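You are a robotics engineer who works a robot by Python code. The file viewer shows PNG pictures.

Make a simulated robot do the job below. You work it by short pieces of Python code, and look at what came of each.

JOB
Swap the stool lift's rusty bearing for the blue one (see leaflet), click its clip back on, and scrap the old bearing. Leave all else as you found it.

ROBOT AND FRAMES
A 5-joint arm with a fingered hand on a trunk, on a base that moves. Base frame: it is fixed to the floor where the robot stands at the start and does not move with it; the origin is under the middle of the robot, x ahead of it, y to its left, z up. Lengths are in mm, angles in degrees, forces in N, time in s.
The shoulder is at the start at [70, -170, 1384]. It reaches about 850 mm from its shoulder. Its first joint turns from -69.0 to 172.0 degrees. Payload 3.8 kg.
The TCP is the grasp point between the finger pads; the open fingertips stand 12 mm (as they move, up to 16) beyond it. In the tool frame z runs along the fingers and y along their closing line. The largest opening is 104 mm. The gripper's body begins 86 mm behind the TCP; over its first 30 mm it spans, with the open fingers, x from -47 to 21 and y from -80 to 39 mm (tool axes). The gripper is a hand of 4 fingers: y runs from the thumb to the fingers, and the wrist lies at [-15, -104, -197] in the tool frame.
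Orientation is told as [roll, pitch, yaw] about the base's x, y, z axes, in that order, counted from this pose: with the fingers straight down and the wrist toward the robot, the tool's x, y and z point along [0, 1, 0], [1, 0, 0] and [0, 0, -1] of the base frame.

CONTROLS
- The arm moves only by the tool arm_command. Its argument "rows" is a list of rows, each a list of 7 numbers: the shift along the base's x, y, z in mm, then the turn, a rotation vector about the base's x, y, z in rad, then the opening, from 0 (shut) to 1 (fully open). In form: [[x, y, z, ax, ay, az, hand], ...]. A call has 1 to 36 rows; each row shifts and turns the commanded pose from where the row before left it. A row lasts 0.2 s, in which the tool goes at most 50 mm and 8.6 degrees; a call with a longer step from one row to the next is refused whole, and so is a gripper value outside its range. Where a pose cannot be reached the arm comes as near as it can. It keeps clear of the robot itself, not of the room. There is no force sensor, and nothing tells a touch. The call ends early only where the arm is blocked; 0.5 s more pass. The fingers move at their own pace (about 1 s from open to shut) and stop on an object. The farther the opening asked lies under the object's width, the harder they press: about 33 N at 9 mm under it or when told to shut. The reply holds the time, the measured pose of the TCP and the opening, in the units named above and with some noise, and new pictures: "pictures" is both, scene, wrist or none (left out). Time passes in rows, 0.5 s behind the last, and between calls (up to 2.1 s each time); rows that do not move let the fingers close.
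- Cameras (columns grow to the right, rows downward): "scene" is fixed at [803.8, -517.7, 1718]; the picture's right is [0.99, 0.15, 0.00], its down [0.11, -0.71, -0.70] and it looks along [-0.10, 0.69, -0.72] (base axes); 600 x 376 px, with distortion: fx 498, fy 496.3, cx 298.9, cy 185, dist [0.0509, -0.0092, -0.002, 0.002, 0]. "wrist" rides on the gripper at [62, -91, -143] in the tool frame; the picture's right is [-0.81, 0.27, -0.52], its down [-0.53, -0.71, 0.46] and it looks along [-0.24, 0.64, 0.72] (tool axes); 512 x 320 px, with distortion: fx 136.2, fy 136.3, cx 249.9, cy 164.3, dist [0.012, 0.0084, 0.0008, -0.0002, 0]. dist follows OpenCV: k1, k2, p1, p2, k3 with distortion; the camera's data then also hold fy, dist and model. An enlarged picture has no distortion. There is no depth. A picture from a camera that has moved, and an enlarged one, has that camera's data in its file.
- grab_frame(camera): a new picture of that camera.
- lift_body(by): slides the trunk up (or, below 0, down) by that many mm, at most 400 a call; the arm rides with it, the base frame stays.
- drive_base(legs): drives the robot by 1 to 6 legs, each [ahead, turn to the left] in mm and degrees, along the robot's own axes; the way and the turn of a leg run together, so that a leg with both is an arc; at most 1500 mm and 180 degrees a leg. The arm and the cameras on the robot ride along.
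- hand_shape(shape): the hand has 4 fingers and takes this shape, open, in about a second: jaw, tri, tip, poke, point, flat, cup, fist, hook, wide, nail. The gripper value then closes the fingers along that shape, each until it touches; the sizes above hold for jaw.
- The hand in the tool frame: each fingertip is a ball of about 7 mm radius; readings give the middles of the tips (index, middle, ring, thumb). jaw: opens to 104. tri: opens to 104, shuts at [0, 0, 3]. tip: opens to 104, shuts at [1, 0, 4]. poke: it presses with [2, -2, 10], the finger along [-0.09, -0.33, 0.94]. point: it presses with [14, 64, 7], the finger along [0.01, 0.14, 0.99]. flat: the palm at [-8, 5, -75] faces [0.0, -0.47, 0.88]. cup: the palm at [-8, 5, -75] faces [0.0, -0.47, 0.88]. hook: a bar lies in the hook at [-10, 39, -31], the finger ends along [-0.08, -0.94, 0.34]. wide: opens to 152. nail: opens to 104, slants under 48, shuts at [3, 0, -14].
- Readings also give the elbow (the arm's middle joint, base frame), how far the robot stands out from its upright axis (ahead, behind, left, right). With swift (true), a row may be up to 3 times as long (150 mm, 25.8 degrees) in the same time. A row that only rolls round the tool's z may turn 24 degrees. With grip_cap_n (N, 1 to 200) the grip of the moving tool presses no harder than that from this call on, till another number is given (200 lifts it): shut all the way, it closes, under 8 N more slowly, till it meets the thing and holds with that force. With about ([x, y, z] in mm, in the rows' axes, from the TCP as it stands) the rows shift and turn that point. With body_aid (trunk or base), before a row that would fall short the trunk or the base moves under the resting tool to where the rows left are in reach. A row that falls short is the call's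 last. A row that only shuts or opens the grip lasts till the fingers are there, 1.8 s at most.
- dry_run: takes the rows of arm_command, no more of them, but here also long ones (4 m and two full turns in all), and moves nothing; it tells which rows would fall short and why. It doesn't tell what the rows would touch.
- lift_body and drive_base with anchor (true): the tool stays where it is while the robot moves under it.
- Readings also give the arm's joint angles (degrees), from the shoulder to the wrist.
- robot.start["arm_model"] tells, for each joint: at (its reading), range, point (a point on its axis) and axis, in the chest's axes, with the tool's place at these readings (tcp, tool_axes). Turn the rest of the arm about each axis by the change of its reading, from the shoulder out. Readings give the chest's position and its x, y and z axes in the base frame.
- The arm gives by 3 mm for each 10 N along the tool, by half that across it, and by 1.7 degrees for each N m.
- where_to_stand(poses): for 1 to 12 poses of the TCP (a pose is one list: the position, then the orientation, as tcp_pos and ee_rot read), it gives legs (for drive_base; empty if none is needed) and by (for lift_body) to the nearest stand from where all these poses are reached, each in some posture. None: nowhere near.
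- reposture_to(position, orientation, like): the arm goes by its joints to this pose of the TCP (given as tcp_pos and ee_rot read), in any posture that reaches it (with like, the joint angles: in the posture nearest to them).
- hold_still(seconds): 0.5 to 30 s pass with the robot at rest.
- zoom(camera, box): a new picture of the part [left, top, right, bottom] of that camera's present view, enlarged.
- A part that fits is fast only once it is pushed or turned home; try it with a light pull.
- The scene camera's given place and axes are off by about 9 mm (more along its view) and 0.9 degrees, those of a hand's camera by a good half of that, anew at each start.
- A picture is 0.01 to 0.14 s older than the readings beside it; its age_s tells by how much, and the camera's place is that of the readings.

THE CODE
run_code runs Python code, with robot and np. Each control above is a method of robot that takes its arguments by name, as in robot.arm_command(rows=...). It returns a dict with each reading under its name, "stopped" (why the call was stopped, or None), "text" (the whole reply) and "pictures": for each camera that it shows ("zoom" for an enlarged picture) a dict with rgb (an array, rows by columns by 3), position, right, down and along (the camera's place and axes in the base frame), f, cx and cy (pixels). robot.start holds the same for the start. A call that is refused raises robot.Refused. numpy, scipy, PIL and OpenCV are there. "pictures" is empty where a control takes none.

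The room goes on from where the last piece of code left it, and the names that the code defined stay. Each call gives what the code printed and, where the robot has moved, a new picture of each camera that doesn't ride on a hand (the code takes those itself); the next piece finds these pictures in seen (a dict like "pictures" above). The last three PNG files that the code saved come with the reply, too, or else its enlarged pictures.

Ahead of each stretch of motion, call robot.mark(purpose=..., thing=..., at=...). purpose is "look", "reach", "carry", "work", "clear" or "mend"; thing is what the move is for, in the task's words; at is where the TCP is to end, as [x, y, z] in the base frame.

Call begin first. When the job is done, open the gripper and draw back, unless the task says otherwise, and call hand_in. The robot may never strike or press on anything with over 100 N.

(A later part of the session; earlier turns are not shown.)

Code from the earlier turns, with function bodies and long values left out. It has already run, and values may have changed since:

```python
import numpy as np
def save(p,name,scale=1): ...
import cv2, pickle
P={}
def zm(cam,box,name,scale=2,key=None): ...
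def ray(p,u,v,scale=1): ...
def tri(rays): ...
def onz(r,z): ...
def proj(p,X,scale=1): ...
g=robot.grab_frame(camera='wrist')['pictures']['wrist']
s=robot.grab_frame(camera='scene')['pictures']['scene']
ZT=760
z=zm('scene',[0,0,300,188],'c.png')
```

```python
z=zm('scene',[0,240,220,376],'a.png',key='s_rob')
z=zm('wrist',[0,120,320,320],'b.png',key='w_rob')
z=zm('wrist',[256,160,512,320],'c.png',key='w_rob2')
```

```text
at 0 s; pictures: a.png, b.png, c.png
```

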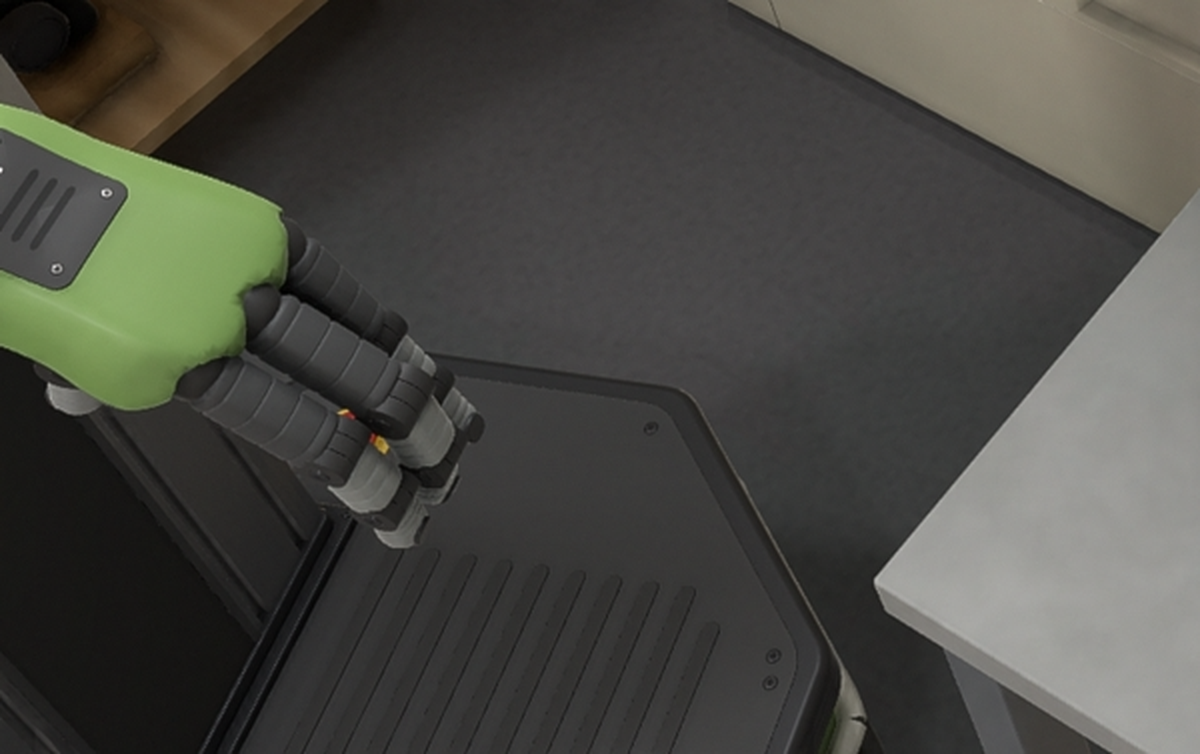

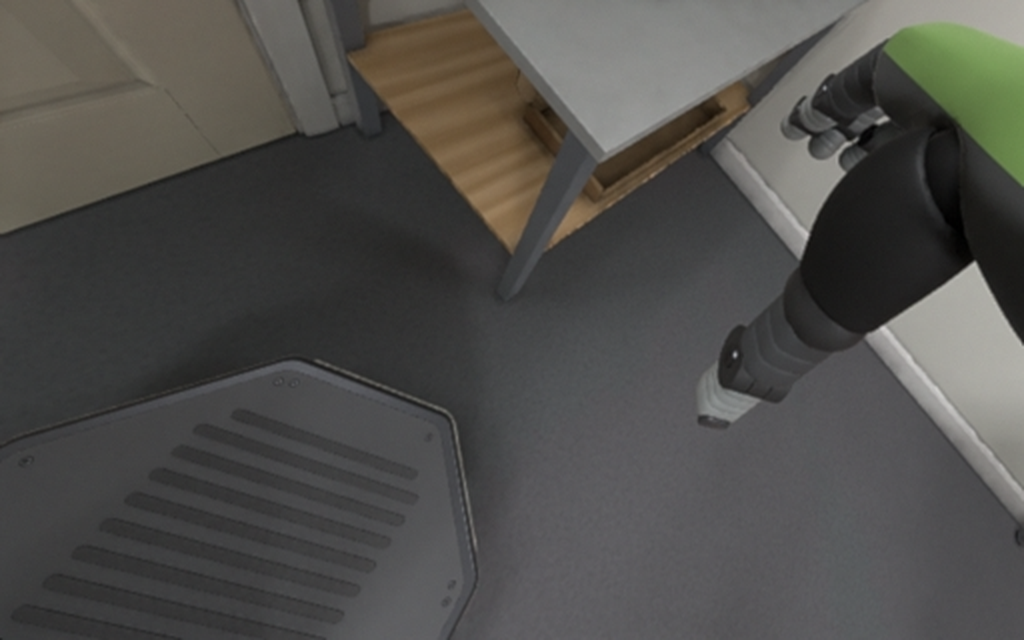

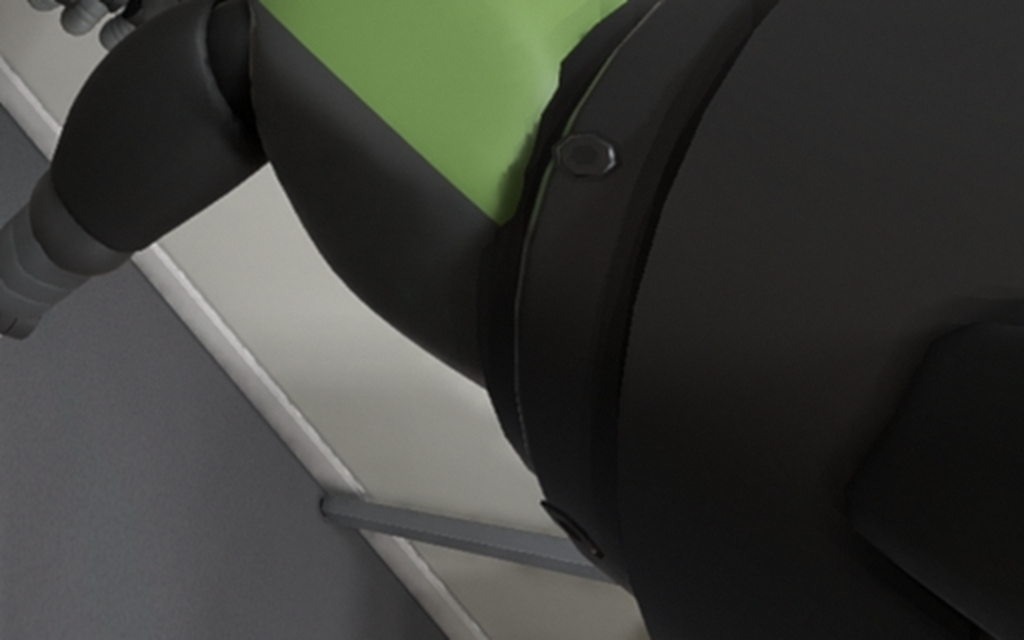

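```python
O=np.array([453,-85.]); U=np.array([np.cos(np.radians(-21.8)),np.sin(np.radians(-21.8))]); V=np.array([-U[1],U[0]])
def uv(p): p=np.array(p)[:2]-O; return np.array([p@U,p@V])
def xy(u,v): return O+u*U+v*V
p=onz(ray(P['w_rob2'],325,507,2),0); print('pole foot',p,uv(p))
o,d=ray(P['w_rob2'],600,565,2)
for zz in (300,500,700,800,900): q=onz((o,d),zz); print(zz,q,uv(q))
for (a,b) in [(0,112),(420,605)]:
    p=onz(ray(P['w_rob2'],a,b,2),0); print('wall',p,uv(p))
p=onz(ray(P['w_rob'],505,300,2),0); print('leg',p,uv(p))
p=onz(ray(P['w_rob'],708,155,2),0); print('leg2',p,uv(p))
print('base screw',tri([ray(P['s_rob'],651,428,2),ray(P['w_rob'],25,461,2)]))
print('base screw2',tri([ray(P['s_rob'],773,656,2),ray(P['w_rob'],279,381,2)]))
for (a,b) in [(300,358),(452,412),(478,575),(0,443)]:
    print(onz(ray(P['w_rob'],a,b,2),220))
print(robot.start['arm_model'])
```

```text
pole foot [  469.7 -1681.1     0. ] [  608.2 -1475.8]
300 [  544.3 -2258.2   300. ] [  891.9 -1983.9]
500 [  470.3 -1733.9   500. ] [  628.4 -1524.6]
700 [  396.2 -1209.6   700. ] [  364.9 -1065.3]
800 [ 359.2 -947.5  800. ] [ 233.2 -835.6]
900 [ 322.2 -685.3  900. ] [ 101.5 -606. ]
wall [ 955.2 -541.4    0. ] [ 635.7 -237.2]
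wall [  363.2 -2016.9     0. ] [  634.1 -1827.1]
leg [463.9 -55.9   0. ] [-0.7 31. ]
leg2 [1064.2 -306.5    0. ] [649.8  21.3]
base screw (array([ 88.9, 239.7, 209.2]), [np.float64(6.935472169115378), np.float64(6.935472169115294)])
base screw2 (array([220. , 106.2, 221.9]), [np.float64(5.922268112970124), np.float64(5.922268112970049)])
[252.  112.4 220. ]
[256.9 -92.9 220. ]
[ 107.5 -238.3  220. ]
[100.  271.9 220. ]
{'at': [-22.93, 1.06, 0.0, 143.55, 0.0, -83.61, 0.9], 'range': [[-66.0, 170.0], [-23.0, 147.0], [0.0, 0.0], [2.0, 144.0], [0.0, 0.0], [-115.0, 115.0], [-172.0, 172.0]], 'point': [[70.0, -100.2, 0.1], [70.0, -169.4, 0.1], [30.3, -171.3, -93.7], [-34.9, -175.7, -324.1], [58.2, -174.7, -303.4], [224.1, -171.8, -205.3], [257.2, -172.3, -249.2]], 'axis': [[0.0, -1.0, 0.0001], [-0.921, 0.0, 0.3895], [0.0, 0.0, 0.0], [0.0072, -0.9998, 0.0171], [0.0, 0.0, 0.0], [0.0072, -0.9998, 0.0171], [0.602, -0.0094, -0.7985]], 'slides': [False, False, False, False, False, False, False], 'tcp': [328.6, -158.9, -402.6], 'tool_axes': [[0.0053, 1.0, -0.0077], [1.0, -0.0053, 0.0002], [0.0002, -0.0077, -1.0]]}
at 0 s; pictures: none, as the robot has not moved
```

```python
from scipy.spatial.transform import Rotation as Rot
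from scipy.optimize import least_squares
AM=robot.start['arm_model']
JI=[0,1,3,5,6]
Q0=np.array(AM['at'])[JI]; PT=np.array(AM['point'])[JI]; AX=np.array(AM['axis'])[JI]; AX=AX/np.linalg.norm(AX,axis=1)[:,None]
RG=np.array(AM['range'])[JI]
T0=np.array(AM['tcp']); R0=np.array(AM['tool_axes']).T
u_,s_,vt_=np.linalg.svd(R0); R0=u_@vt_
RD=np.array([[0,1,0],[1,0,0],[0,0,-1.]]).T
def rodr(a,t):
    K=np.array([[0,-a[2],a[1]],[a[2],0,-a[0]],[-a[1],a[0],0]]); return np.eye(3)+np.sin(t)*K+(1-np.cos(t))*K@K
def fk(q,full=False):
    R=np.eye(3); t=np.zeros(3); pts=[]
    for i in range(5):
        pts.append(R@PT[i]+t)
        Ri=rodr(AX[i],np.radians(q[i]-Q0[i])); t=t+R@(PT[i]-Ri@PT[i]); R=R@Ri
    if full: return R@T0+t,R@R0,pts
    return R@T0+t,R@R0
def rpy2R(r): return Rot.from_euler('xyz',r,degrees=True).as_matrix()@RD
def R2rpy(R): return Rot.from_matrix(R@RD.T).as_euler('xyz',degrees=True)
def Rz(a): return rodr([0,0,1],np.radians(a))
def ik(p,stand,cz,zdir=(0,0,-1),q0=None):
    # stand = x,y,heading ; cz chest height
    Rb=Rz(stand[2]); pc=Rb.T@(np.array(p,float)-[stand[0],stand[1],cz]); zd=Rb.T@np.array(zdir,float)
    if q0 is None: q0=np.array([20,10,90,-70,0.])
    def f(q):
        t,R=fk(q); return np.r_[t-pc,200*(R[:,2]-zd)]
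    r=least_squares(f,np.clip(q0,RG[:,0]+.1,RG[:,1]-.1),bounds=(RG[:,0],RG[:,1]))
    t,R,pts=fk(r.x,True)
    return r.x,np.linalg.norm(r.fun),R2rpy(Rb@R),[Rb@a+[stand[0],stand[1],cz] for a in pts]
LIFT=np.array([704,-7.]); BRG=np.array([1095,-135.])
for (su,sv,hd) in [(80,-320,90),(0,-320,80),(-50,-310,70),(-100,-290,60),(0,-310,70),(50,-310,70),(50,-310,80)]:
    st=[*xy(su,sv),hd-21.8]
    print('stand',su,sv,hd,np.array(st))
    for cz in (1250,1384,1480):
        out=[]
        for nm,p in [('top',[*LIFT,1020]),('hi',[*LIFT,1230]),('brg',[*BRG,780]),('slv',[*xy(90,110),935])]:
            q,e,r,pts=ik(p,st,cz); out.append(f"{nm} e{e:.0f} yaw{r[2]+21.8:.0f} q{np.round(q).astype(int)}")
        print('  ',cz,' | '.join(out))
```

```text
stand 80 -320 90 [ 408.4 -411.8   68.2]
   1250 top e19 yaw97 q[  24   -5  132 -115   -7] | hi e120 yaw95 q[  44   -6  136 -115   -4] | brg e0 yaw19 q[ 19  35  68 -73  64] | slv e12 yaw128 q[  11  -23  129 -112  -39]
   1384 top e0 yaw97 q[  9  -5 122 -94  -8] | hi e59 yaw96 q[  29   -5  136 -115   -6] | brg e0 yaw37 q[ 29  29  26 -30  44] | slv e0 yaw121 q[ -5 -22 115 -80 -39]
   1480 top e0 yaw96 q[  1  -4 110 -74  -7] | hi e8 yaw98 q[  23   -5  131 -115   -7] | brg e60 yaw47 q[29 26 11 -9 37] | slv e0 yaw114 q[ -8 -19  99 -58 -32]
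stand 0 -320 80 [ 334.2 -382.1   58.2]
   1250 top e10 yaw89 q[  28   -6  125 -115   -8] | hi e106 yaw87 q[  49   -6  127 -115   -4] | brg e0 yaw29 q[ 38  29  41 -53  39] | slv e6 yaw118 q[  11  -23  128 -111  -39]
   1384 top e0 yaw88 q[ 13  -5 116 -93  -9] | hi e48 yaw88 q[  34   -6  129 -115   -7] | brg e44 yaw39 q[ 41  25  11 -17  30] | slv e0 yaw110 q[ -4 -21 114 -79 -37]
   1480 top e0 yaw87 q[  6  -5 104 -74  -8] | hi e0 yaw90 q[  27   -6  124 -115   -9] | brg e106 yaw44 q[35 23 11 -9 30] | slv e0 yaw103 q[ -6 -18  98 -58 -30]
stand -50 -310 70 [ 291.5 -354.3   48.2]
   1250 top e1 yaw89 q[  32  -11  118 -115  -16] | hi e92 yaw84 q[  53  -12  118 -115   -8] | brg e16 yaw37 q[ 57  22  11 -32  19] | slv e26 yaw109 q[  14  -23  123 -111  -38]
   1384 top e0 yaw87 q[ 16 -11 110 -91 -17] | hi e38 yaw86 q[  38  -12  121 -115  -12] | brg e80 yaw40 q[ 45  20  11 -15  21] | slv e7 yaw104 q[ -1 -23 110 -81 -41]
   1480 top e0 yaw84 q[ 10  -9  98 -73 -15] | hi e0 yaw89 q[  30  -11  118 -112  -16] | brg e140 yaw43 q[39 18 11 -9 21] | slv e0 yaw98 q[ -5 -20  95 -58 -35]
stand -100 -290 60 [ 252.5 -317.1   38.2]
   1250 top e0 yaw88 q[  35  -16  112 -113  -22] | hi e80 yaw80 q[  57  -17  110 -115  -11] | brg e51 yaw37 q[ 58  15  11 -27  13] | slv e46 yaw99 q[  16  -23  120 -112  -36]
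   1384 top e0 yaw85 q[ 19 -15 105 -90 -24] | hi e29 yaw84 q[  41  -16  114 -115  -18] | brg e114 yaw39 q[ 48  14  11 -14  14] | slv e25 yaw97 q[  2 -23 107 -83 -40]
   1480 top e0 yaw81 q[ 13 -13  93 -72 -22] | hi e0 yaw87 q[  32  -16  112 -110  -23] | brg e173 yaw41 q[42 13 11 -8 14] | slv e0 yaw92 q[ -4 -23  93 -59 -40]
stand 0 -310 70 [ 337.9 -372.8   48.2]
   1250 top e7 yaw100 q[  31  -18  119 -115  -26] | hi e96 yaw92 q[  51  -19  119 -115  -13] | brg e0 yaw38 q[ 46  19  33 -46  22] | slv e72 yaw108 q[  16  -23  120 -113  -34]
   1384 top e0 yaw98 q[ 15 -17 111 -93 -28] | hi e43 yaw96 q[  36  -19  122 -115  -20] | brg e54 yaw43 q[ 45  17  11 -16  19] | slv e49 yaw108 q[  3 -23 105 -85 -40]
   1480 top e0 yaw93 q[  8 -15  99 -74 -26] | hi e0 yaw101 q[  29  -18  118 -114  -27] | brg e116 yaw46 q[38 16 11 -8 19] | slv e21 yaw104 q[ -3 -23  91 -61 -40]
stand 50 -310 70 [ 384.3 -391.4   48.2]
   1250 top e20 yaw107 q[  30  -23  117 -115  -30] | hi e101 yaw95 q[  52  -23  117 -115  -14] | brg e0 yaw42 q[ 37  17  52 -55  22] | slv e117 yaw106 q[  17  -23  116 -114  -29]
   1384 top e3 yaw109 q[ 15 -23 109 -95 -39] | hi e51 yaw100 q[  36  -23  120 -115  -23] | brg e31 yaw47 q[ 44  14  11 -17  16] | slv e92 yaw110 q[  6 -23  98 -87 -38]
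   1480 top e0 yaw103 q[  7 -21  98 -75 -36] | hi e15 yaw109 q[  29  -23  116 -115  -33] | brg e94 yaw50 q[38 13 11 -8 16] | slv e61 yaw108 q[  1 -23  83 -63 -40]
stand 50 -310 80 [ 384.3 -391.4   58.2]
   1250 top e15 yaw101 q[  26  -14  127 -115  -19] | hi e112 yaw95 q[  46  -15  130 -115  -10] | brg e0 yaw31 q[ 28  27  60 -62  42] | slv e52 yaw119 q[  14  -23  124 -114  -36]
   1384 top e0 yaw100 q[ 11 -13 118 -94 -21] | hi e54 yaw97 q[  31  -14  131 -115  -15] | brg e15 yaw42 q[ 41  23  11 -19  28] | slv e32 yaw116 q[ -1 -23 110 -84 -41]
   1480 top e0 yaw96 q[  4 -11 106 -74 -19] | hi e5 yaw102 q[  25  -14  126 -115  -20] | brg e79 yaw47 q[34 21 11 -9 27] | slv e5 yaw111 q[ -7 -23  96 -59 -40]
at 0 s; pictures: none, as the robot has not moved
```

```python
res=[]
for (su,sv) in [(0,-310),(-50,-305),(-100,-295),(-150,-270),(50,-310)]:
  for hd in (85,95,105,115,125):
    st=[*xy(su,sv),hd-21.8]
    out=[]
    for nm,p,czs in [('top',[*LIFT,1020],(1280,1384)),('brg',[*BRG,780],(1050,1150,1250))]:
        for cz in czs:
            q,e,r,pts=ik(p,st,cz); out.append(f"{nm}{cz} e{e:.0f} y{r[2]+21.8:.0f} q{np.round(q).astype(int)}")
    print(su,sv,hd,' | '.join(out))
```

```text
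0 -310 85 top1280 e2 y83 q[  23    1  130 -115    2] | top1384 e0 y83 q[  9   1 122 -94   2] | brg1050 e0 y7 q[ 41  41  71 -96  54] | brg1150 e0 y10 q[ 34  38  63 -82  57] | brg1250 e0 y19 q[ 32  34  48 -60  52]
0 -310 95 top1280 e14 y72 q[  16   16  136 -115   24] | top1384 e0 y73 q[  4  15 127 -97  26] | brg1050 e0 y-20 q[  40   51   62 -107   80] | brg1150 e0 y-18 q[ 34  46  53 -93  84] | brg1250 e0 y-4 q[ 29  42  43 -70  78]
0 -310 105 top1280 e31 y63 q[   5   32  142 -115   48] | top1384 e0 y59 q[  -3   29  131 -104   54] | brg1050 e0 y-50 q[  46   59   39 -111  102] | brg1150 e0 y-46 q[ 44  54  26 -94 104] | brg1250 e0 y-27 q[ 37  49  17 -70  96]
0 -310 115 top1280 e54 y57 q[  -9   48  144 -115   74] | top1384 e9 y40 q[ -10   40  132 -115   85] | brg1050 e0 y-61 q[  52   69   17 -104  108] | brg1150 e0 y-49 q[ 49  63   3 -82 105] | brg1250 e14 y64 q[-54  76  54   5 117]
0 -310 125 top1280 e84 y54 q[ -27   62  144 -115  103] | top1384 e38 y39 q[ -25   50  135 -115  106] | brg1050 e10 y-57 q[ 51  78   2 -93 103] | brg1150 e0 y100 q[-51  72  13  62  92] | brg1250 e0 y57 q[-60  70  44  10 129]
-50 -305 85 top1280 e3 y70 q[  22    9  130 -115   14] | top1384 e0 y72 q[  9   9 122 -95  15] | brg1050 e0 y6 q[ 47  43  58 -88  51] | brg1150 e0 y9 q[ 41  40  49 -73  54] | brg1250 e0 y19 q[ 44  36  24 -46  45]
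-50 -305 95 top1280 e20 y60 q[  13   24  136 -115   37] | top1384 e0 y60 q[  3  23 126 -99  41] | brg1050 e0 y-17 q[ 44  53  51 -96  73] | brg1150 e0 y-14 q[ 39  49  41 -81  76] | brg1250 e0 y2 q[ 38  45  22 -54  66]
-50 -305 105 top1280 e42 y52 q[   1   40  141 -115   62] | top1384 e0 y39 q[  -3   35  128 -112   72] | brg1050 e0 y-37 q[ 47  62  33 -98  88] | brg1150 e0 y-31 q[ 44  57  19 -80  89] | brg1250 e3 y-7 q[ 42  53   2 -46  74]
-50 -305 115 top1280 e69 y49 q[ -17   57  144 -115   90] | top1384 e27 y32 q[ -15   45  130 -115   95] | brg1050 e0 y-44 q[ 51  72  13 -90  91] | brg1150 e11 y-33 q[ 45  66   2 -70  91] | brg1250 e34 y-16 q[ 31  57   2 -52  92]
-50 -305 125 top1280 e101 y49 q[ -40   71  144 -115  121] | top1384 e58 y33 q[ -32   55  133 -115  117] | brg1050 e29 y-43 q[ 47  80   2 -84  91] | brg1150 e69 y-32 q[ 30  68   2 -72  99] | brg1250 e20 y55 q[-53  66  33  14 124]
-100 -295 85 top1280 e7 y57 q[  21   17  129 -115   27] | top1384 e0 y60 q[  8  17 121 -96  28] | brg1050 e0 y7 q[ 53  45  44 -78  45] | brg1150 e0 y11 q[ 50  42  29 -60  45] | brg1250 e19 y21 q[ 51  39   9 -33  39]
-100 -295 95 top1280 e28 y48 q[  10   33  134 -115   50] | top1384 e0 y44 q[   2   30  125 -104   56] | brg1050 e0 y-10 q[ 50  56  38 -84  63] | brg1150 e0 y-5 q[ 47  52  24 -65  63] | brg1250 e17 y11 q[ 46  48   5 -35  53]
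-100 -295 105 top1280 e55 y43 q[  -5   48  139 -115   75] | top1384 e12 y25 q[  -5   40  125 -115   86] | brg1050 e0 y-24 q[ 51  65  23 -82  73] | brg1150 e0 y-11 q[ 51  61   5 -56  67] | brg1250 e26 y-2 q[ 38  55   2 -39  72]
-100 -295 115 top1280 e87 y43 q[ -27   65  143 -115  105] | top1384 e46 y25 q[ -20   50  128 -115  105] | brg1050 e0 y-24 q[ 54  76   5 -71  71] | brg1150 e33 y-24 q[ 40  67   2 -62  85] | brg1250 e49 y53 q[-45  69  38   8 114]
-100 -295 125 top1280 e121 y45 q[ -54   80  144 -115  139] | top1384 e74 y46 q[-63  81 133 -96 147] | brg1050 e57 y-36 q[ 43  81   2 -78  86] | brg1150 e91 y-24 q[ 22  68   2 -63  98] | brg1250 e42 y47 q[-49  63  26  13 124]
-150 -270 85 top1280 e17 y45 q[  17   26  130 -115   40] | top1384 e0 y45 q[  6  25 122 -99  43] | brg1050 e0 y10 q[ 62  49  26 -65  35] | brg1150 e9 y15 q[ 62  46   7 -43  34] | brg1250 e39 y17 q[ 49  42   9 -31  42]
-150 -270 95 top1280 e42 y38 q[   4   41  135 -115   63] | top1384 e0 y21 q[   1   36  122 -114   76] | brg1050 e0 y-3 q[ 58  59  22 -69  49] | brg1150 e9 y6 q[ 58  56   2 -43  44] | brg1250 e38 y8 q[ 43  51   5 -32  57]
-150 -270 105 top1280 e74 y35 q[ -14   57  139 -115   90] | top1384 e32 y17 q[ -11   46  124 -115   96] | brg1050 e0 y-8 q[ 60  70   8 -62  52] | brg1150 e22 y-10 q[ 48  64   2 -50  65] | brg1250 e49 y-1 q[ 33  57   2 -34  74]
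-150 -270 115 top1280 e109 y38 q[ -40   74  142 -115  123] | top1384 e66 y19 q[ -28   55  127 -115  116] | brg1050 e24 y-21 q[ 52  78   2 -64  68] | brg1150 e26 y44 q[-66  81  30  20 143] | brg1250 e64 y46 q[-41  66  30   8 114]
-150 -270 125 top1280 e140 y38 q[ -66   82  141 -115  155] | top1384 e88 y36 q[ -66   77  131 -100  153] | brg1050 e94 y-34 q[ 38  82   2 -75  85] | brg1150 e31 y40 q[-66  70  20  24 146] | brg1250 e63 y40 q[-48  61  21  11 127]
50 -310 85 top1280 e2 y96 q[  23   -7  129 -115  -11] | top1384 e0 y95 q[  9  -7 122 -94 -11] | brg1050 e0 y10 q[  37   38   82 -103   56] | brg1150 e0 y14 q[ 28  36  75 -87  58] | brg1250 e0 y23 q[ 24  32  63 -67  54]
50 -310 95 top1280 e11 y84 q[  17    7  137 -115   11] | top1384 e0 y85 q[  4   7 128 -96  11] | brg1050 e2 y-20 q[  36   48   73 -115   83] | brg1150 e0 y-20 q[  29   44   65 -103   90] | brg1250 e0 y-4 q[ 22  40  58 -80  83]
50 -310 105 top1280 e24 y75 q[   9   23  143 -115   34] | top1384 e0 y74 q[  -2   22  133 -100   38] | brg1050 e24 y-53 q[  48   56   39 -115  106] | brg1150 e0 y-63 q[  48   50   24 -105  121] | brg1250 e0 y-43 q[ 38  46  22 -85 111]
50 -310 115 top1280 e44 y66 q[  -2   38  144 -115   59] | top1384 e0 y57 q[  -9   35  135 -110   69] | brg1050 e0 y-81 q[  58   66   14 -114  127] | brg1150 e1 y-67 q[ 54  61   2 -94 121] | brg1250 e0 y59 q[-64  84  67  -7 133]
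50 -310 125 top1280 e71 y61 q[ -17   53  144 -115   86] | top1384 e20 y47 q[ -19   45  137 -115   95] | brg1050 e6 y-75 q[  57   77    2 -105  120] | brg1150 e45 y-51 q[ 41  66   2 -90 111] | brg1250 e18 y56 q[-66  75  55   1 137]
at 0 s; pictures: none, as the robot has not moved
```

```python
# sleeve bottom / top from the scene pictures (front-most point of the rim, radius 24.3)
def on_vplane(r,p0,n):
    o,d=r; return o+d*((p0-o)@n)/(d@n)
cam=np.array([803.8,-517.7,1718]); n=np.r_[cam[:2]-LIFT,0]; n/=np.linalg.norm(n)
c=onz(ray(P['s_top'],534,285,2),1029); print('tip (scene only)',c)
print('sleeve bottom',on_vplane(ray(P['s_base'],578,246,2),c+24.3*n,n))
print('sleeve top',on_vplane(ray(P['s_top'],538,532,2),c+23.5*n,n))
print('socket top',on_vplane(ray(P['s_base'],578,316,2),c+24.3*n,n))
V3=np.r_[V,0]
b=on_vplane(ray(P['s0'],492.5,155),np.r_[xy(0,520),0],V3); print('shelf back',b,uv(b))
for a in [(240,137),(456,222)]:
    f=onz(ray(P['s0'],*a),b[2]); print('shelf front',f,uv(f))
print('sign top',tri([ray(P['s_tab2'],325,244,2),ray(P['w_tab'],629,156,2)]))
for (su,sv,hd) in [(-70,-305,87),(-70,-330,87),(-60,-320,88)]:
  st=[*xy(su,sv),hd-21.8]; print(st)
  for nm,p,czs in [('top',[*LIFT,1020],(1384,)),('above',[*LIFT,1070],(1384,)),('hi',[*LIFT,1205],(1450,1487)),('slvhi',[*xy(80,200),1205],(1450,1487)),('slv',[*xy(80,200),920],(1384,1487)),('clip',[*xy(320,70),768],(1284,1384)),('brg',[*BRG,780],(1100,1150,1200)),('brghi',[*BRG,1020],(1384,))]:
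    for cz in czs:
        q,e,r,pts=ik(p,st,cz); print(f"   {nm}{cz} e{e:.0f} y{r[2]+21.8:.0f} q{np.round(q).astype(int)} elbow {uv(pts[2])} {pts[2][2]:.0f}")
```

```text
tip (scene only) [ 704.4  -10.5 1029. ]
sleeve bottom [709.8 -34.2 847.6]
sleeve top [ 708.5  -33.6 1014. ]
socket top [709.4 -34.2 825. ]
shelf back [1060.9  231.9 1075.9] [446.8 520. ]
shelf front [ 575.7  213.6 1075.9] [  3.  322.8]
shelf front [ 982.6   52.7 1075.9] [440.5 324.6]
sign top (array([937.5,  97.8, 873. ]), [np.float64(5.358584306220512), np.float64(5.358584306220466)])
[np.float64(274.73880227551444), np.float64(-342.1924287101622), 65.2]
   top1384 e0 y65 q[  8  15 122 -96  25] elbow [ 192.3 -174. ] 1063
   above1384 e0 y63 q[  14   15  126 -106   25] elbow [ 196.8 -141.1] 1073
   hi1450 e15 y64 q[  21   15  131 -115   22] elbow [ 201.  -102.1] 1156
   hi1487 e0 y62 q[  19   15  128 -113   25] elbow [ 199.1 -116.6] 1186
   slvhi1450 e3 y95 q[  27   -5  125 -115   -7] elbow [ 83.9 -61.3] 1163
   slvhi1487 e0 y95 q[  22   -5  123 -109   -7] elbow [ 82.9 -86.7] 1185
   slv1384 e0 y93 q[  6  -4 104 -73  -7] elbow [  82.6 -180. ] 1050
   slv1487 e0 y92 q[  5  -3  84 -52  -5] elbow [  86.4 -186.6] 1152
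   clip1284 e0 y47 q[-15  31 107 -66  55] elbow [ 272.5 -300.3] 994
   clip1384 e0 y57 q[-12  24  84 -42  41] elbow [ 238.8 -286.4] 1074
   brg1100 e0 y4 q[ 45  44  47 -79  55] elbow [349.8 -63. ] 950
   brg1150 e0 y6 q[ 44  43  41 -70  55] elbow [342.4 -62.6] 989
   brg1200 e0 y11 q[ 44  41  30 -57  51] elbow [334.6 -55.5] 1036
   brghi1384 e0 y6 q[ 44  43  42 -71  55] elbow [343.3 -62.9] 1224
[np.float64(265.45460638675854), np.float64(-365.40457438218505), 65.2]
   top1384 e0 y66 q[ 12  13 117 -94  22] elbow [ 186.6 -177.6] 1067
   above1384 e0 y65 q[  17   14  121 -104   22] elbow [ 190.9 -147.5] 1078
   hi1450 e7 y64 q[  26   14  125 -115   21] elbow [ 195.2 -104.2] 1166
   hi1487 e0 y64 q[  21   14  123 -110   22] elbow [ 193.2 -125.3] 1192
   slvhi1450 e0 y95 q[  30   -5  119 -113   -7] elbow [ 85.5 -71.2] 1173
   slvhi1487 e0 y95 q[  25   -5  118 -106   -7] elbow [ 84.5 -96.3] 1194
   slv1384 e0 y93 q[ 10  -4  99 -72  -6] elbow [  84.5 -181.3] 1055
   slv1487 e0 y92 q[  9  -3  79 -51  -5] elbow [  88.1 -185.9] 1157
   clip1284 e0 y48 q[-10  28 103 -66  51] elbow [ 263.  -301.6] 985
   clip1384 e0 y57 q[ -8  23  81 -42  39] elbow [ 232.9 -287.3] 1070
   brg1100 e0 y12 q[ 50  43  41 -72  46] elbow [344.1 -71.1] 963
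   brg1150 e0 y14 q[ 49  41  32 -62  45] elbow [337.3 -67.5] 1007
   brg1200 e1 y23 q[ 58  40   8 -40  35] elbow [331.9 -44.4] 1085
   brghi1384 e0 y14 q[ 49  41  33 -63  46] elbow [338.1 -68.3] 1241
[np.float64(278.4531430110701), np.float64(-359.8333944688782), 66.2]
   top1384 e0 y67 q[  9  14 120 -95  23] elbow [ 196.1 -175.6] 1064
   above1384 e0 y65 q[  15   14  124 -105   23] elbow [ 200.  -143.7] 1075
   hi1450 e12 y65 q[  23   15  129 -115   21] elbow [ 203.4 -102.7] 1160
   hi1487 e0 y64 q[  20   15  126 -112   23] elbow [ 201.9 -120.1] 1188
   slvhi1450 e0 y96 q[  29   -5  122 -114   -7] elbow [ 89.6 -64.9] 1169
   slvhi1487 e0 y96 q[  24   -5  121 -108   -7] elbow [ 88.9 -91.3] 1190
   slv1384 e0 y94 q[  8  -4 101 -72  -7] elbow [  90.4 -180.4] 1052
   slv1487 e0 y93 q[  7  -3  82 -52  -6] elbow [  94.3 -186.1] 1154
   clip1284 e0 y49 q[-14  29 106 -66  53] elbow [ 277.4 -302.4] 990
   clip1384 e0 y59 q[-11  23  83 -42  40] elbow [ 244.8 -288.9] 1072
   brg1100 e0 y6 q[ 46  44  47 -78  54] elbow [354.6 -69.2] 951
   brg1150 e0 y8 q[ 44  42  41 -69  54] elbow [347.2 -68.8] 990
   brg1200 e0 y13 q[ 45  41  30 -56  50] elbow [339.4 -61.4] 1037
   brghi1384 e0 y8 q[ 44  43  42 -70  54] elbow [348.1 -69.1] 1225
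at 0 s; pictures: none, as the robot has not moved
```

```python
tgt=xy(-60,-318); H=66.2; r=90
cen=tgt+r*np.array([-np.sin(np.radians(H)),np.cos(np.radians(H))])
from scipy.optimize import brentq
def f(h):
    p=cen+r*np.array([np.sin(np.radians(h)),-np.cos(np.radians(h))]); return np.degrees(np.arctan2(p[1],p[0]))-h
h=brentq(f,-120,-40); p=cen+r*np.array([np.sin(np.radians(h)),-np.cos(np.radians(h))])
legs=[[0,h],[float(np.linalg.norm(p)),0],[float(r*np.radians(H-h)),H-h]]
print(legs)
ts=np.linspace(h,H,30)
print('min dist to table corner',min(np.linalg.norm(cen+r*np.array([np.sin(np.radians(t)),-np.cos(np.radians(t))])-O) for t in ts))
LOG=[]
def show(r):
    print({k:r[k] for k in ('stopped','t','tcp_pos','ee_rot','gripper_width','shape','joint angles','robot x, y, heading','chest position','fingertips') if k in r})
tcp_end=np.r_[tgt,0]+Rz(H)@np.array([329,-159,981])
robot.mark(purpose='reach',thing='stool lift',at=[float(a) for a in tcp_end])
r_=robot.drive_base(legs=legs[:1]); show(r_)
g=robot.grab_frame(camera='wrist')['pictures']['wrist']; save(g,'a.png',2)
```

```text
[[0, -72.34122562303952], [366.2146602124293, 0], [217.62004831833346, 138.5412256230395]]
min dist to table corner 323.61087744388317
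{'stopped': None, 't': 3.4, 'tcp_pos': [-52.7, -359.6, 980.8], 'ee_rot': [-0.4, 0.0, -72.7], 'gripper_width': 103.9, 'shape': 'jaw', 'joint angles': [-23.0, 1.0, 0.0, 143.6, 0.0, -83.5, 0.9], 'robot x, y, heading': [-1.0, 0.7, -72.7], 'chest position': [-0.6, -0.6, 1383.3], 'fingertips': [[5.9, 57.6, 3.2], [-11.3, 58.9, 4.2], [-28.5, 59.3, -0.3], [-0.3, -59.6, 1.8]]}
at 3 s; pictures: scene, a.png
```

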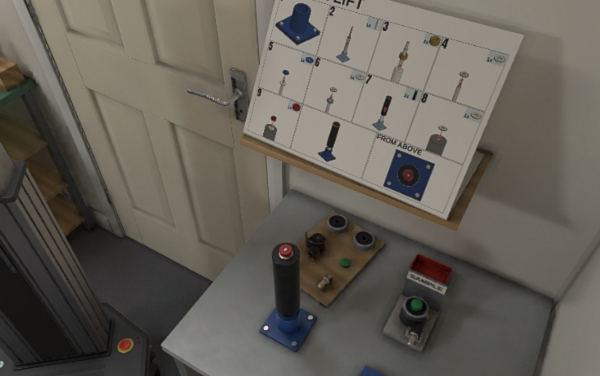

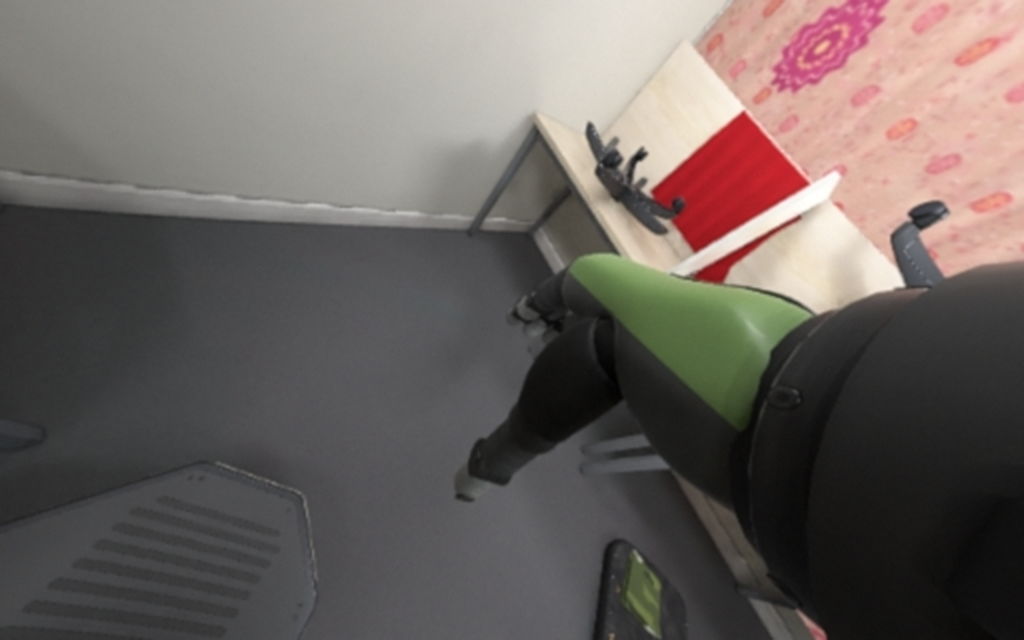

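```python
ds=[]
for a in [(620,541),(597,635),(583,470)]:
    for zz in (0,150):
        p=onz(ray(g,*a,2),zz); ds.append(np.linalg.norm(p[:2]-np.array([110,-350]))); print(p)
print(min(ds))
if min(ds)>650:
    r_=robot.drive_base(legs=[[366,0.3],[217.6,138.6]]); show(r_)
    g=robot.grab_frame(camera='wrist')['pictures']['wrist']; save(g,'a.png',2); P['w1']=g
    print(uv(r_['robot x, y, heading']))
```

```text
[-1213.9  -935.7     0. ]
[-1054.3  -845.1   150. ]
[-1178.9  -579.1     0. ]
[-1024.  -536.   150.]
[ -897.9 -1066.1     0. ]
[-780.5 -958.   150. ]
1078.2630449036458
{'stopped': None, 't': 11.4, 'tcp_pos': [563.6, -130.1, 980.5], 'ee_rot': [-0.5, 0.0, 65.7], 'gripper_width': 103.9, 'shape': 'jaw', 'joint angles': [-23.0, 1.0, 0.0, 143.5, 0.0, -83.5, 0.8], 'robot x, y, heading': [286.4, -366.2, 65.9], 'chest position': [285.7, -368.3, 1382.4], 'fingertips': [[5.9, 57.6, 3.2], [-11.3, 58.9, 4.2], [-28.5, 59.3, -0.3], [-0.3, -59.6, 1.8]]}
[ -50.3 -323. ]
at 11 s; pictures: scene, a.png
```

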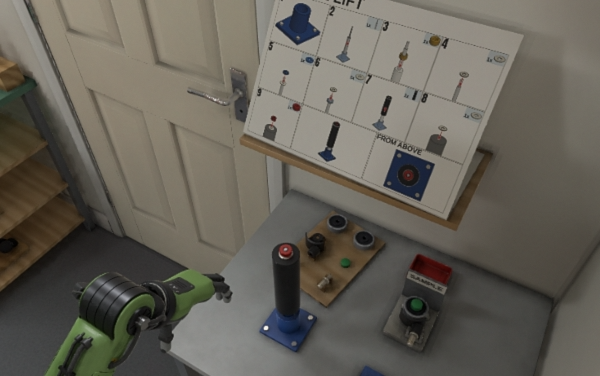

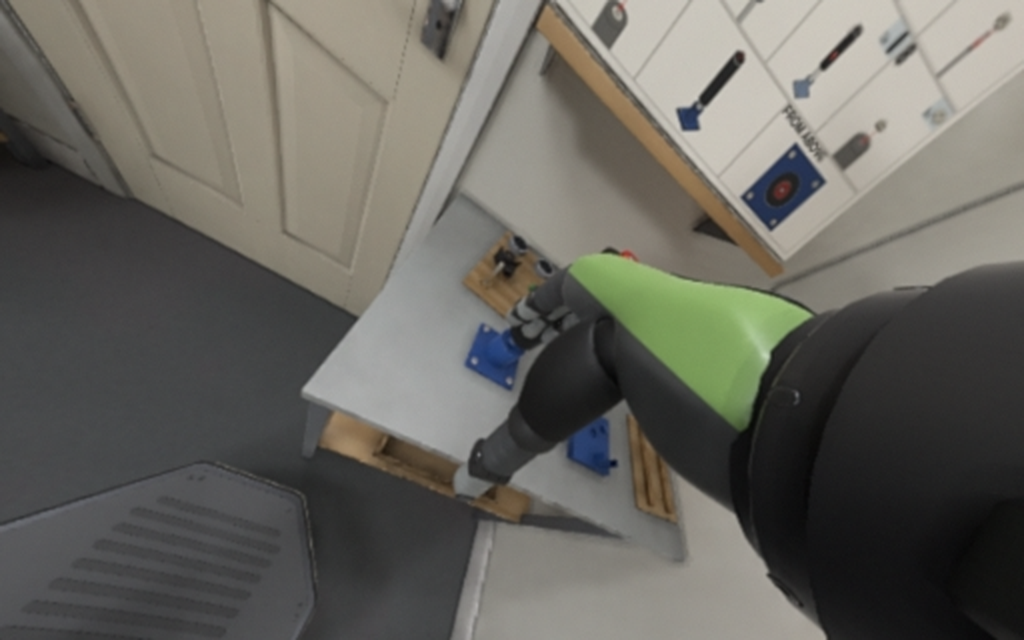

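```python
LAST=r_
R_w1=r_
z=zm('wrist',[205,148,290,201],'a.png',key='w1_base')
z=zm('wrist',[265,200,365,285],'b.png',key='w1_rack')
z=zm('scene',[140,260,250,360],'c.png',key='s1_hand')
print(r_['text'])
```

```text
t: 11.4
tcp_pos: [563.6, -130.1, 980.5]
ee_rot: [-0.5, 0.0, 65.7]
gripper_width: 103.9
shape: jaw
fingertips: [[5.9, 57.6, 3.2], [-11.3, 58.9, 4.2], [-28.5, 59.3, -0.3], [-0.3, -59.6, 1.8]]
joint angles: [-23.0, 1.0, 0.0, 143.5, 0.0, -83.5, 0.8]
elbow: [432.1, -469.4, 1059.0]
trunk travel left (down, up): [-836.0, 104.0]
robot x, y, heading: [286.4, -366.2, 65.9]
stands out: [405.0, 272.0, 309.0, 309.0]
chest position: [285.7, -368.3, 1382.4]
chest axes: [[0.4061, 0.9138, 0.0], [-0.9138, 0.4061, 0.0001], [0.0001, 0.0, 1.0]]
cut short: leg 2
at 11 s; pictures: a.png, b.png, c.png
```

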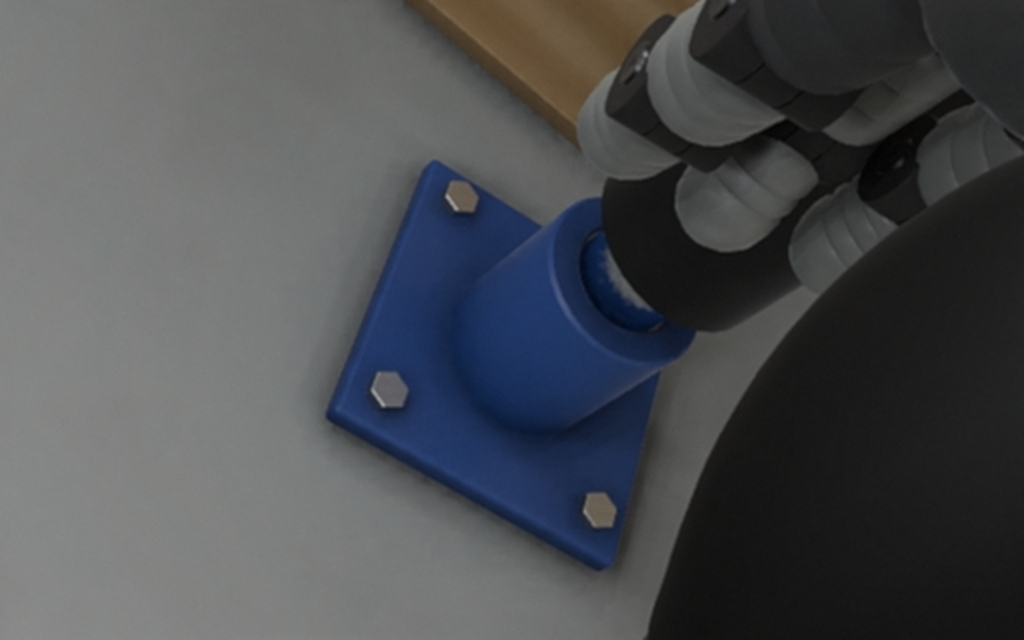

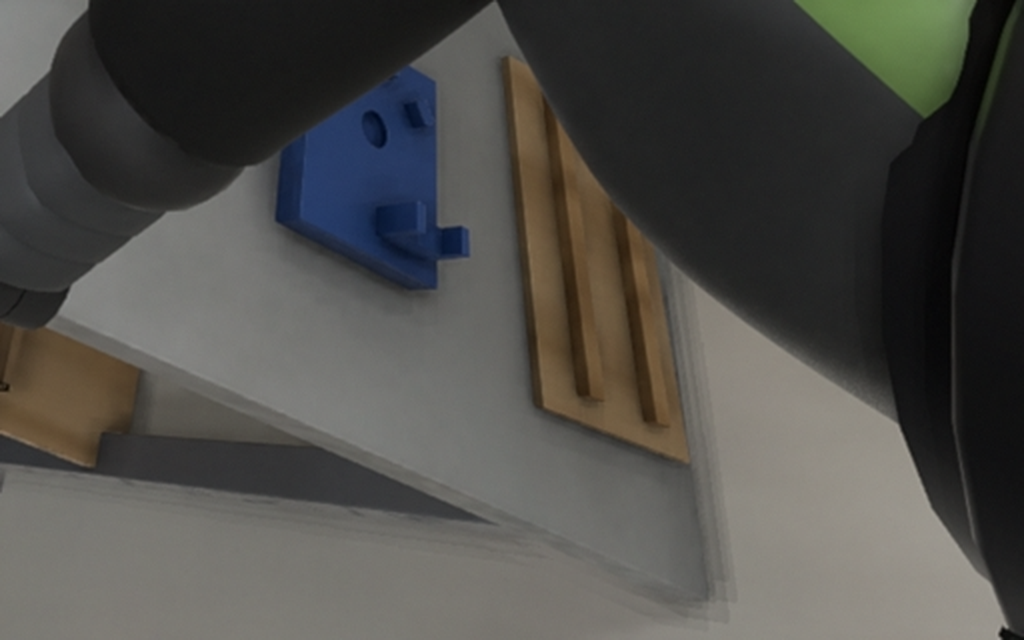

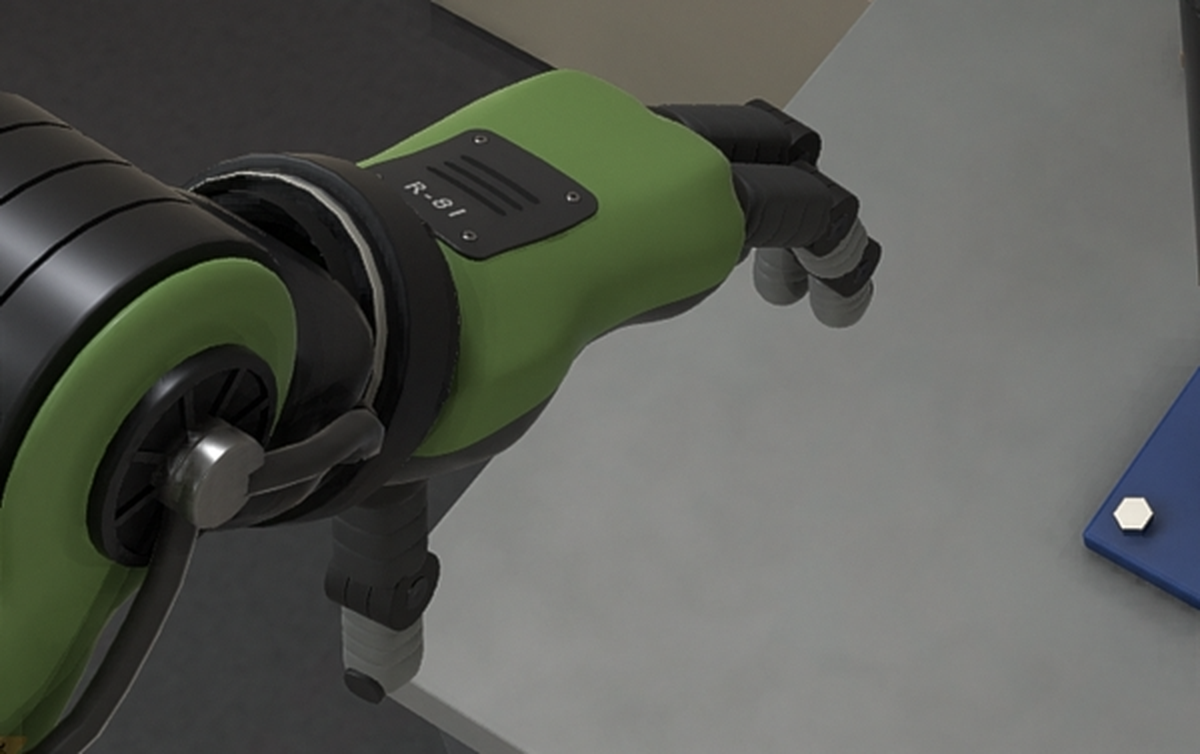

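```python
def state(r):
    global LAST
    LAST=r; LOG.append({k:v for k,v in r.items() if k not in('pictures','text')})
    return r
def stand_of(r):
    c=r['chest position']; ax=np.array(r['chest axes'])[0]
    return [c[0],c[1],np.degrees(np.arctan2(ax[1],ax[0]))],c[2]
def qof(r): return np.array(r['joint angles'])[JI]
st,cz=stand_of(LAST); print(st,cz)
t,R=fk(qof(LAST)); print(Rz(st[2])@t+[st[0],st[1],cz],R2rpy(Rz(st[2])@R))
CMD={'p':np.array(LAST['tcp_pos'],float),'R':rpy2R(LAST['ee_rot']),'g':1.0}
def plan(pts,gs=None,zdirs=None,czv=None,verbose=True):
    """pts: absolute positions, one per row. yaw from IK"""
    st,cz=stand_of(LAST); cz=czv or cz
    q=qof(LAST); p=CMD['p'].copy(); R=CMD['R'].copy(); rows=[]; worst=0
    for i,pt in enumerate(pts):
        zd=(0,0,-1) if zdirs is None else zdirs[i]
        q,e,rpy,_=ik(pt,st,cz,zd,q); worst=max(worst,e)
        Rn=rpy2R(rpy)
        z=Rn[:,2]; zd=np.array(zd,float)/np.linalg.norm(zd); ax=np.cross(z,zd)
        if np.linalg.norm(ax)>1e-9: Rn=Rot.from_rotvec(ax/np.linalg.norm(ax)*np.arcsin(min(1,np.linalg.norm(ax)))).as_matrix()@Rn
        rv=Rot.from_matrix(Rn@R.T).as_rotvec()
        g=CMD['g'] if gs is None else (gs if np.isscalar(gs) else gs[i])
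        rows.append([*map(float,np.array(pt)-p),*map(float,rv),float(g)]); p=np.array(pt,float); R=Rn
    if verbose: print('rows',len(rows),'ik worst',round(worst,1),'end q',q,'yaw',round(R2rpy(R)[2],1),'max step',max(np.linalg.norm(a[:3]) for a in rows).round(1),'max turn',np.degrees(max(np.linalg.norm(a[3:6]) for a in rows)).round(1))
    return rows
def path(wps,step=35,ease=True,start=None,round_=25):
    """smooth polyline from the commanded pose through wps, eased"""
    W=[CMD['p'] if start is None else np.array(start,float)]+[np.array(w,float) for w in wps]
    pts=[W[0]]
    for i in range(1,len(W)-1):
        a,b,c=W[i-1],W[i],W[i+1]; la=np.linalg.norm(b-a); lc=np.linalg.norm(c-b); rr=min(round_,la/2,lc/2)
        p0=b+(a-b)/la*rr; p2=b+(c-b)/lc*rr
        for t in np.linspace(0,1,9): pts.append((1-t)**2*p0+2*t*(1-t)*b+t*t*p2)
    pts.append(W[-1]); pts=np.array(pts)
    s=np.r_[0,np.cumsum(np.linalg.norm(np.diff(pts,axis=0),axis=1))]; L=s[-1]
    n=max(1,int(np.ceil(L/step)))
    if ease and n>=2:
        w=np.r_[0.35,0.7,np.ones(max(n-2,0)),0.7,0.35] if n>=3 else np.array([0.5,1,0.5])
    else: w=np.ones(n)
    ss=np.cumsum(w)/w.sum()*L
    return [np.array([np.interp(x,s,pts[:,k]) for k in range(3)]) for x in ss]
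def go(rows,**kw):
    r=robot.arm_command(rows=rows,**kw)
    for a in rows:
        CMD['p']=CMD['p']+a[:3]; CMD['R']=Rot.from_rotvec(a[3:6]).as_matrix()@CMD['R']; CMD['g']=a[6]
    state(r)
    print('cmd',CMD['p'],R2rpy(CMD['R']),'| meas',r['tcp_pos'],r['ee_rot'],'w',r['gripper_width'],'chest z',r['chest position'][2],'t',r['t'],'stopped',r['stopped'])
    extra=[l for l in r['text'].split('\n') if l.split(':')[0] not in ('t','tcp_pos','ee_rot','gripper_width','shape','fingertips','joint angles','elbow','trunk travel left (down, up)','robot x, y, heading','stands out','chest position','chest axes')]
    print('tips',r['fingertips'],extra)
    return r
pts=path([[600,-100,1075],[704,-7,1065]])
rows=plan(pts,0.5)
d=robot.dry_run(rows=rows); print(d['text'])
```

```text
[285.7, -368.3, np.float64(66.03925632260605)] 1382.4
[ 564.1 -132.6  979.4] [-0.4 -0.  65.8]
rows 9 ik worst 20.0 end q [  15.5   12.5  123.4 -104.    20.2] yaw 46.3 max step 33.8 max turn 3.8
would fall short: row 1, 2, 3, 4 (row 1: joint 3 at its end (1 is at the shoulder); short by 7.0 mm and 0.0 degrees; another posture of the arm reaches the last pose; with body_aid the robot looks for a place from which the rows are in reach)
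fingertips at the last pose, as now bent (base frame): [[740.0, 39.0, 1062.0], [753.0, 28.0, 1061.0], [765.0, 16.0, 1065.0], [663.0, -50.0, 1063.0]]
at 11 s; pictures: scene
```

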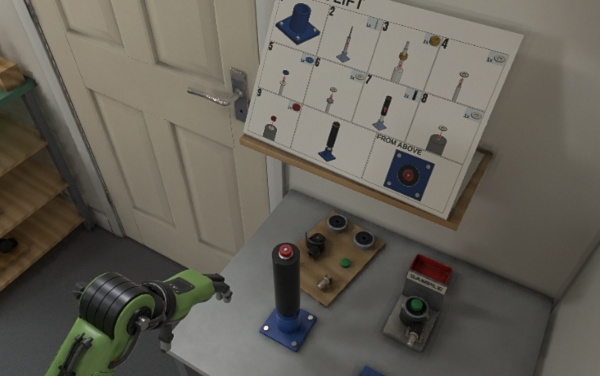

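```python
pts=path([[610,-62,1052],[704,-7,1062]],round_=30)
rows=plan(pts,list(np.linspace(0.9,0.42,len(pts))))
d=robot.dry_run(rows=rows); print(d['text'])
if 'would fall short' not in d['text']:
    robot.mark(purpose='reach',thing='clip',at=[704,-7,1022])
    r=state(robot.hand_shape(shape='tip')); show(r)
    r=go(rows,pictures='wrist')
    P['w2']=r['pictures']['wrist']; save(P['w2'],'a.png',2)
    zm('wrist',[190,150,290,250],'b.png',key='w2_top')
    zm('scene',[230,190,340,290],'c.png',key='s2_top')
```

```text
rows 9 ik worst 0.0 end q [  15.1   12.4  123.2 -103.4   20.2] yaw 46.4 max step 30.4 max turn 4.3
every row is in reach
fingertips at the last pose, as now bent (base frame): [[739.0, 39.0, 1059.0], [752.0, 28.0, 1058.0], [765.0, 16.0, 1062.0], [663.0, -50.0, 1060.0]]
{'stopped': None, 't': 12.3, 'tcp_pos': [563.3, -130.0, 980.6], 'ee_rot': [-0.5, 0.0, 65.7], 'gripper_width': 103.8, 'shape': 'tip', 'joint angles': [-23.0, 1.0, 0.0, 143.5, 0.0, -83.5, 0.9], 'robot x, y, heading': [286.4, -366.2, 66.0], 'chest position': [285.6, -368.3, 1382.4], 'fingertips': [[0.4, 58.6, 3.2], [-9.7, -4.6, -42.5], [-24.5, -7.3, -51.8], [-0.3, -59.6, 1.8]]}
cmd [ 704.   -7. 1062.] [-0.   0.  46.4] | meas [703.4, -7.8, 1061.5] [-0.2, -0.1, 46.4] w 42.8 chest z 1382.4 t 15.4 stopped None
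tips [[0.5, 28.0, 3.8], [-9.2, -4.1, -47.1], [-25.2, -6.7, -54.9], [-0.8, -29.9, 3.4]] ["joints allow a turn about the tool's z of: [0.0, 0.0]"]
at 15 s; pictures: scene, a.png, b.png, c.png
```

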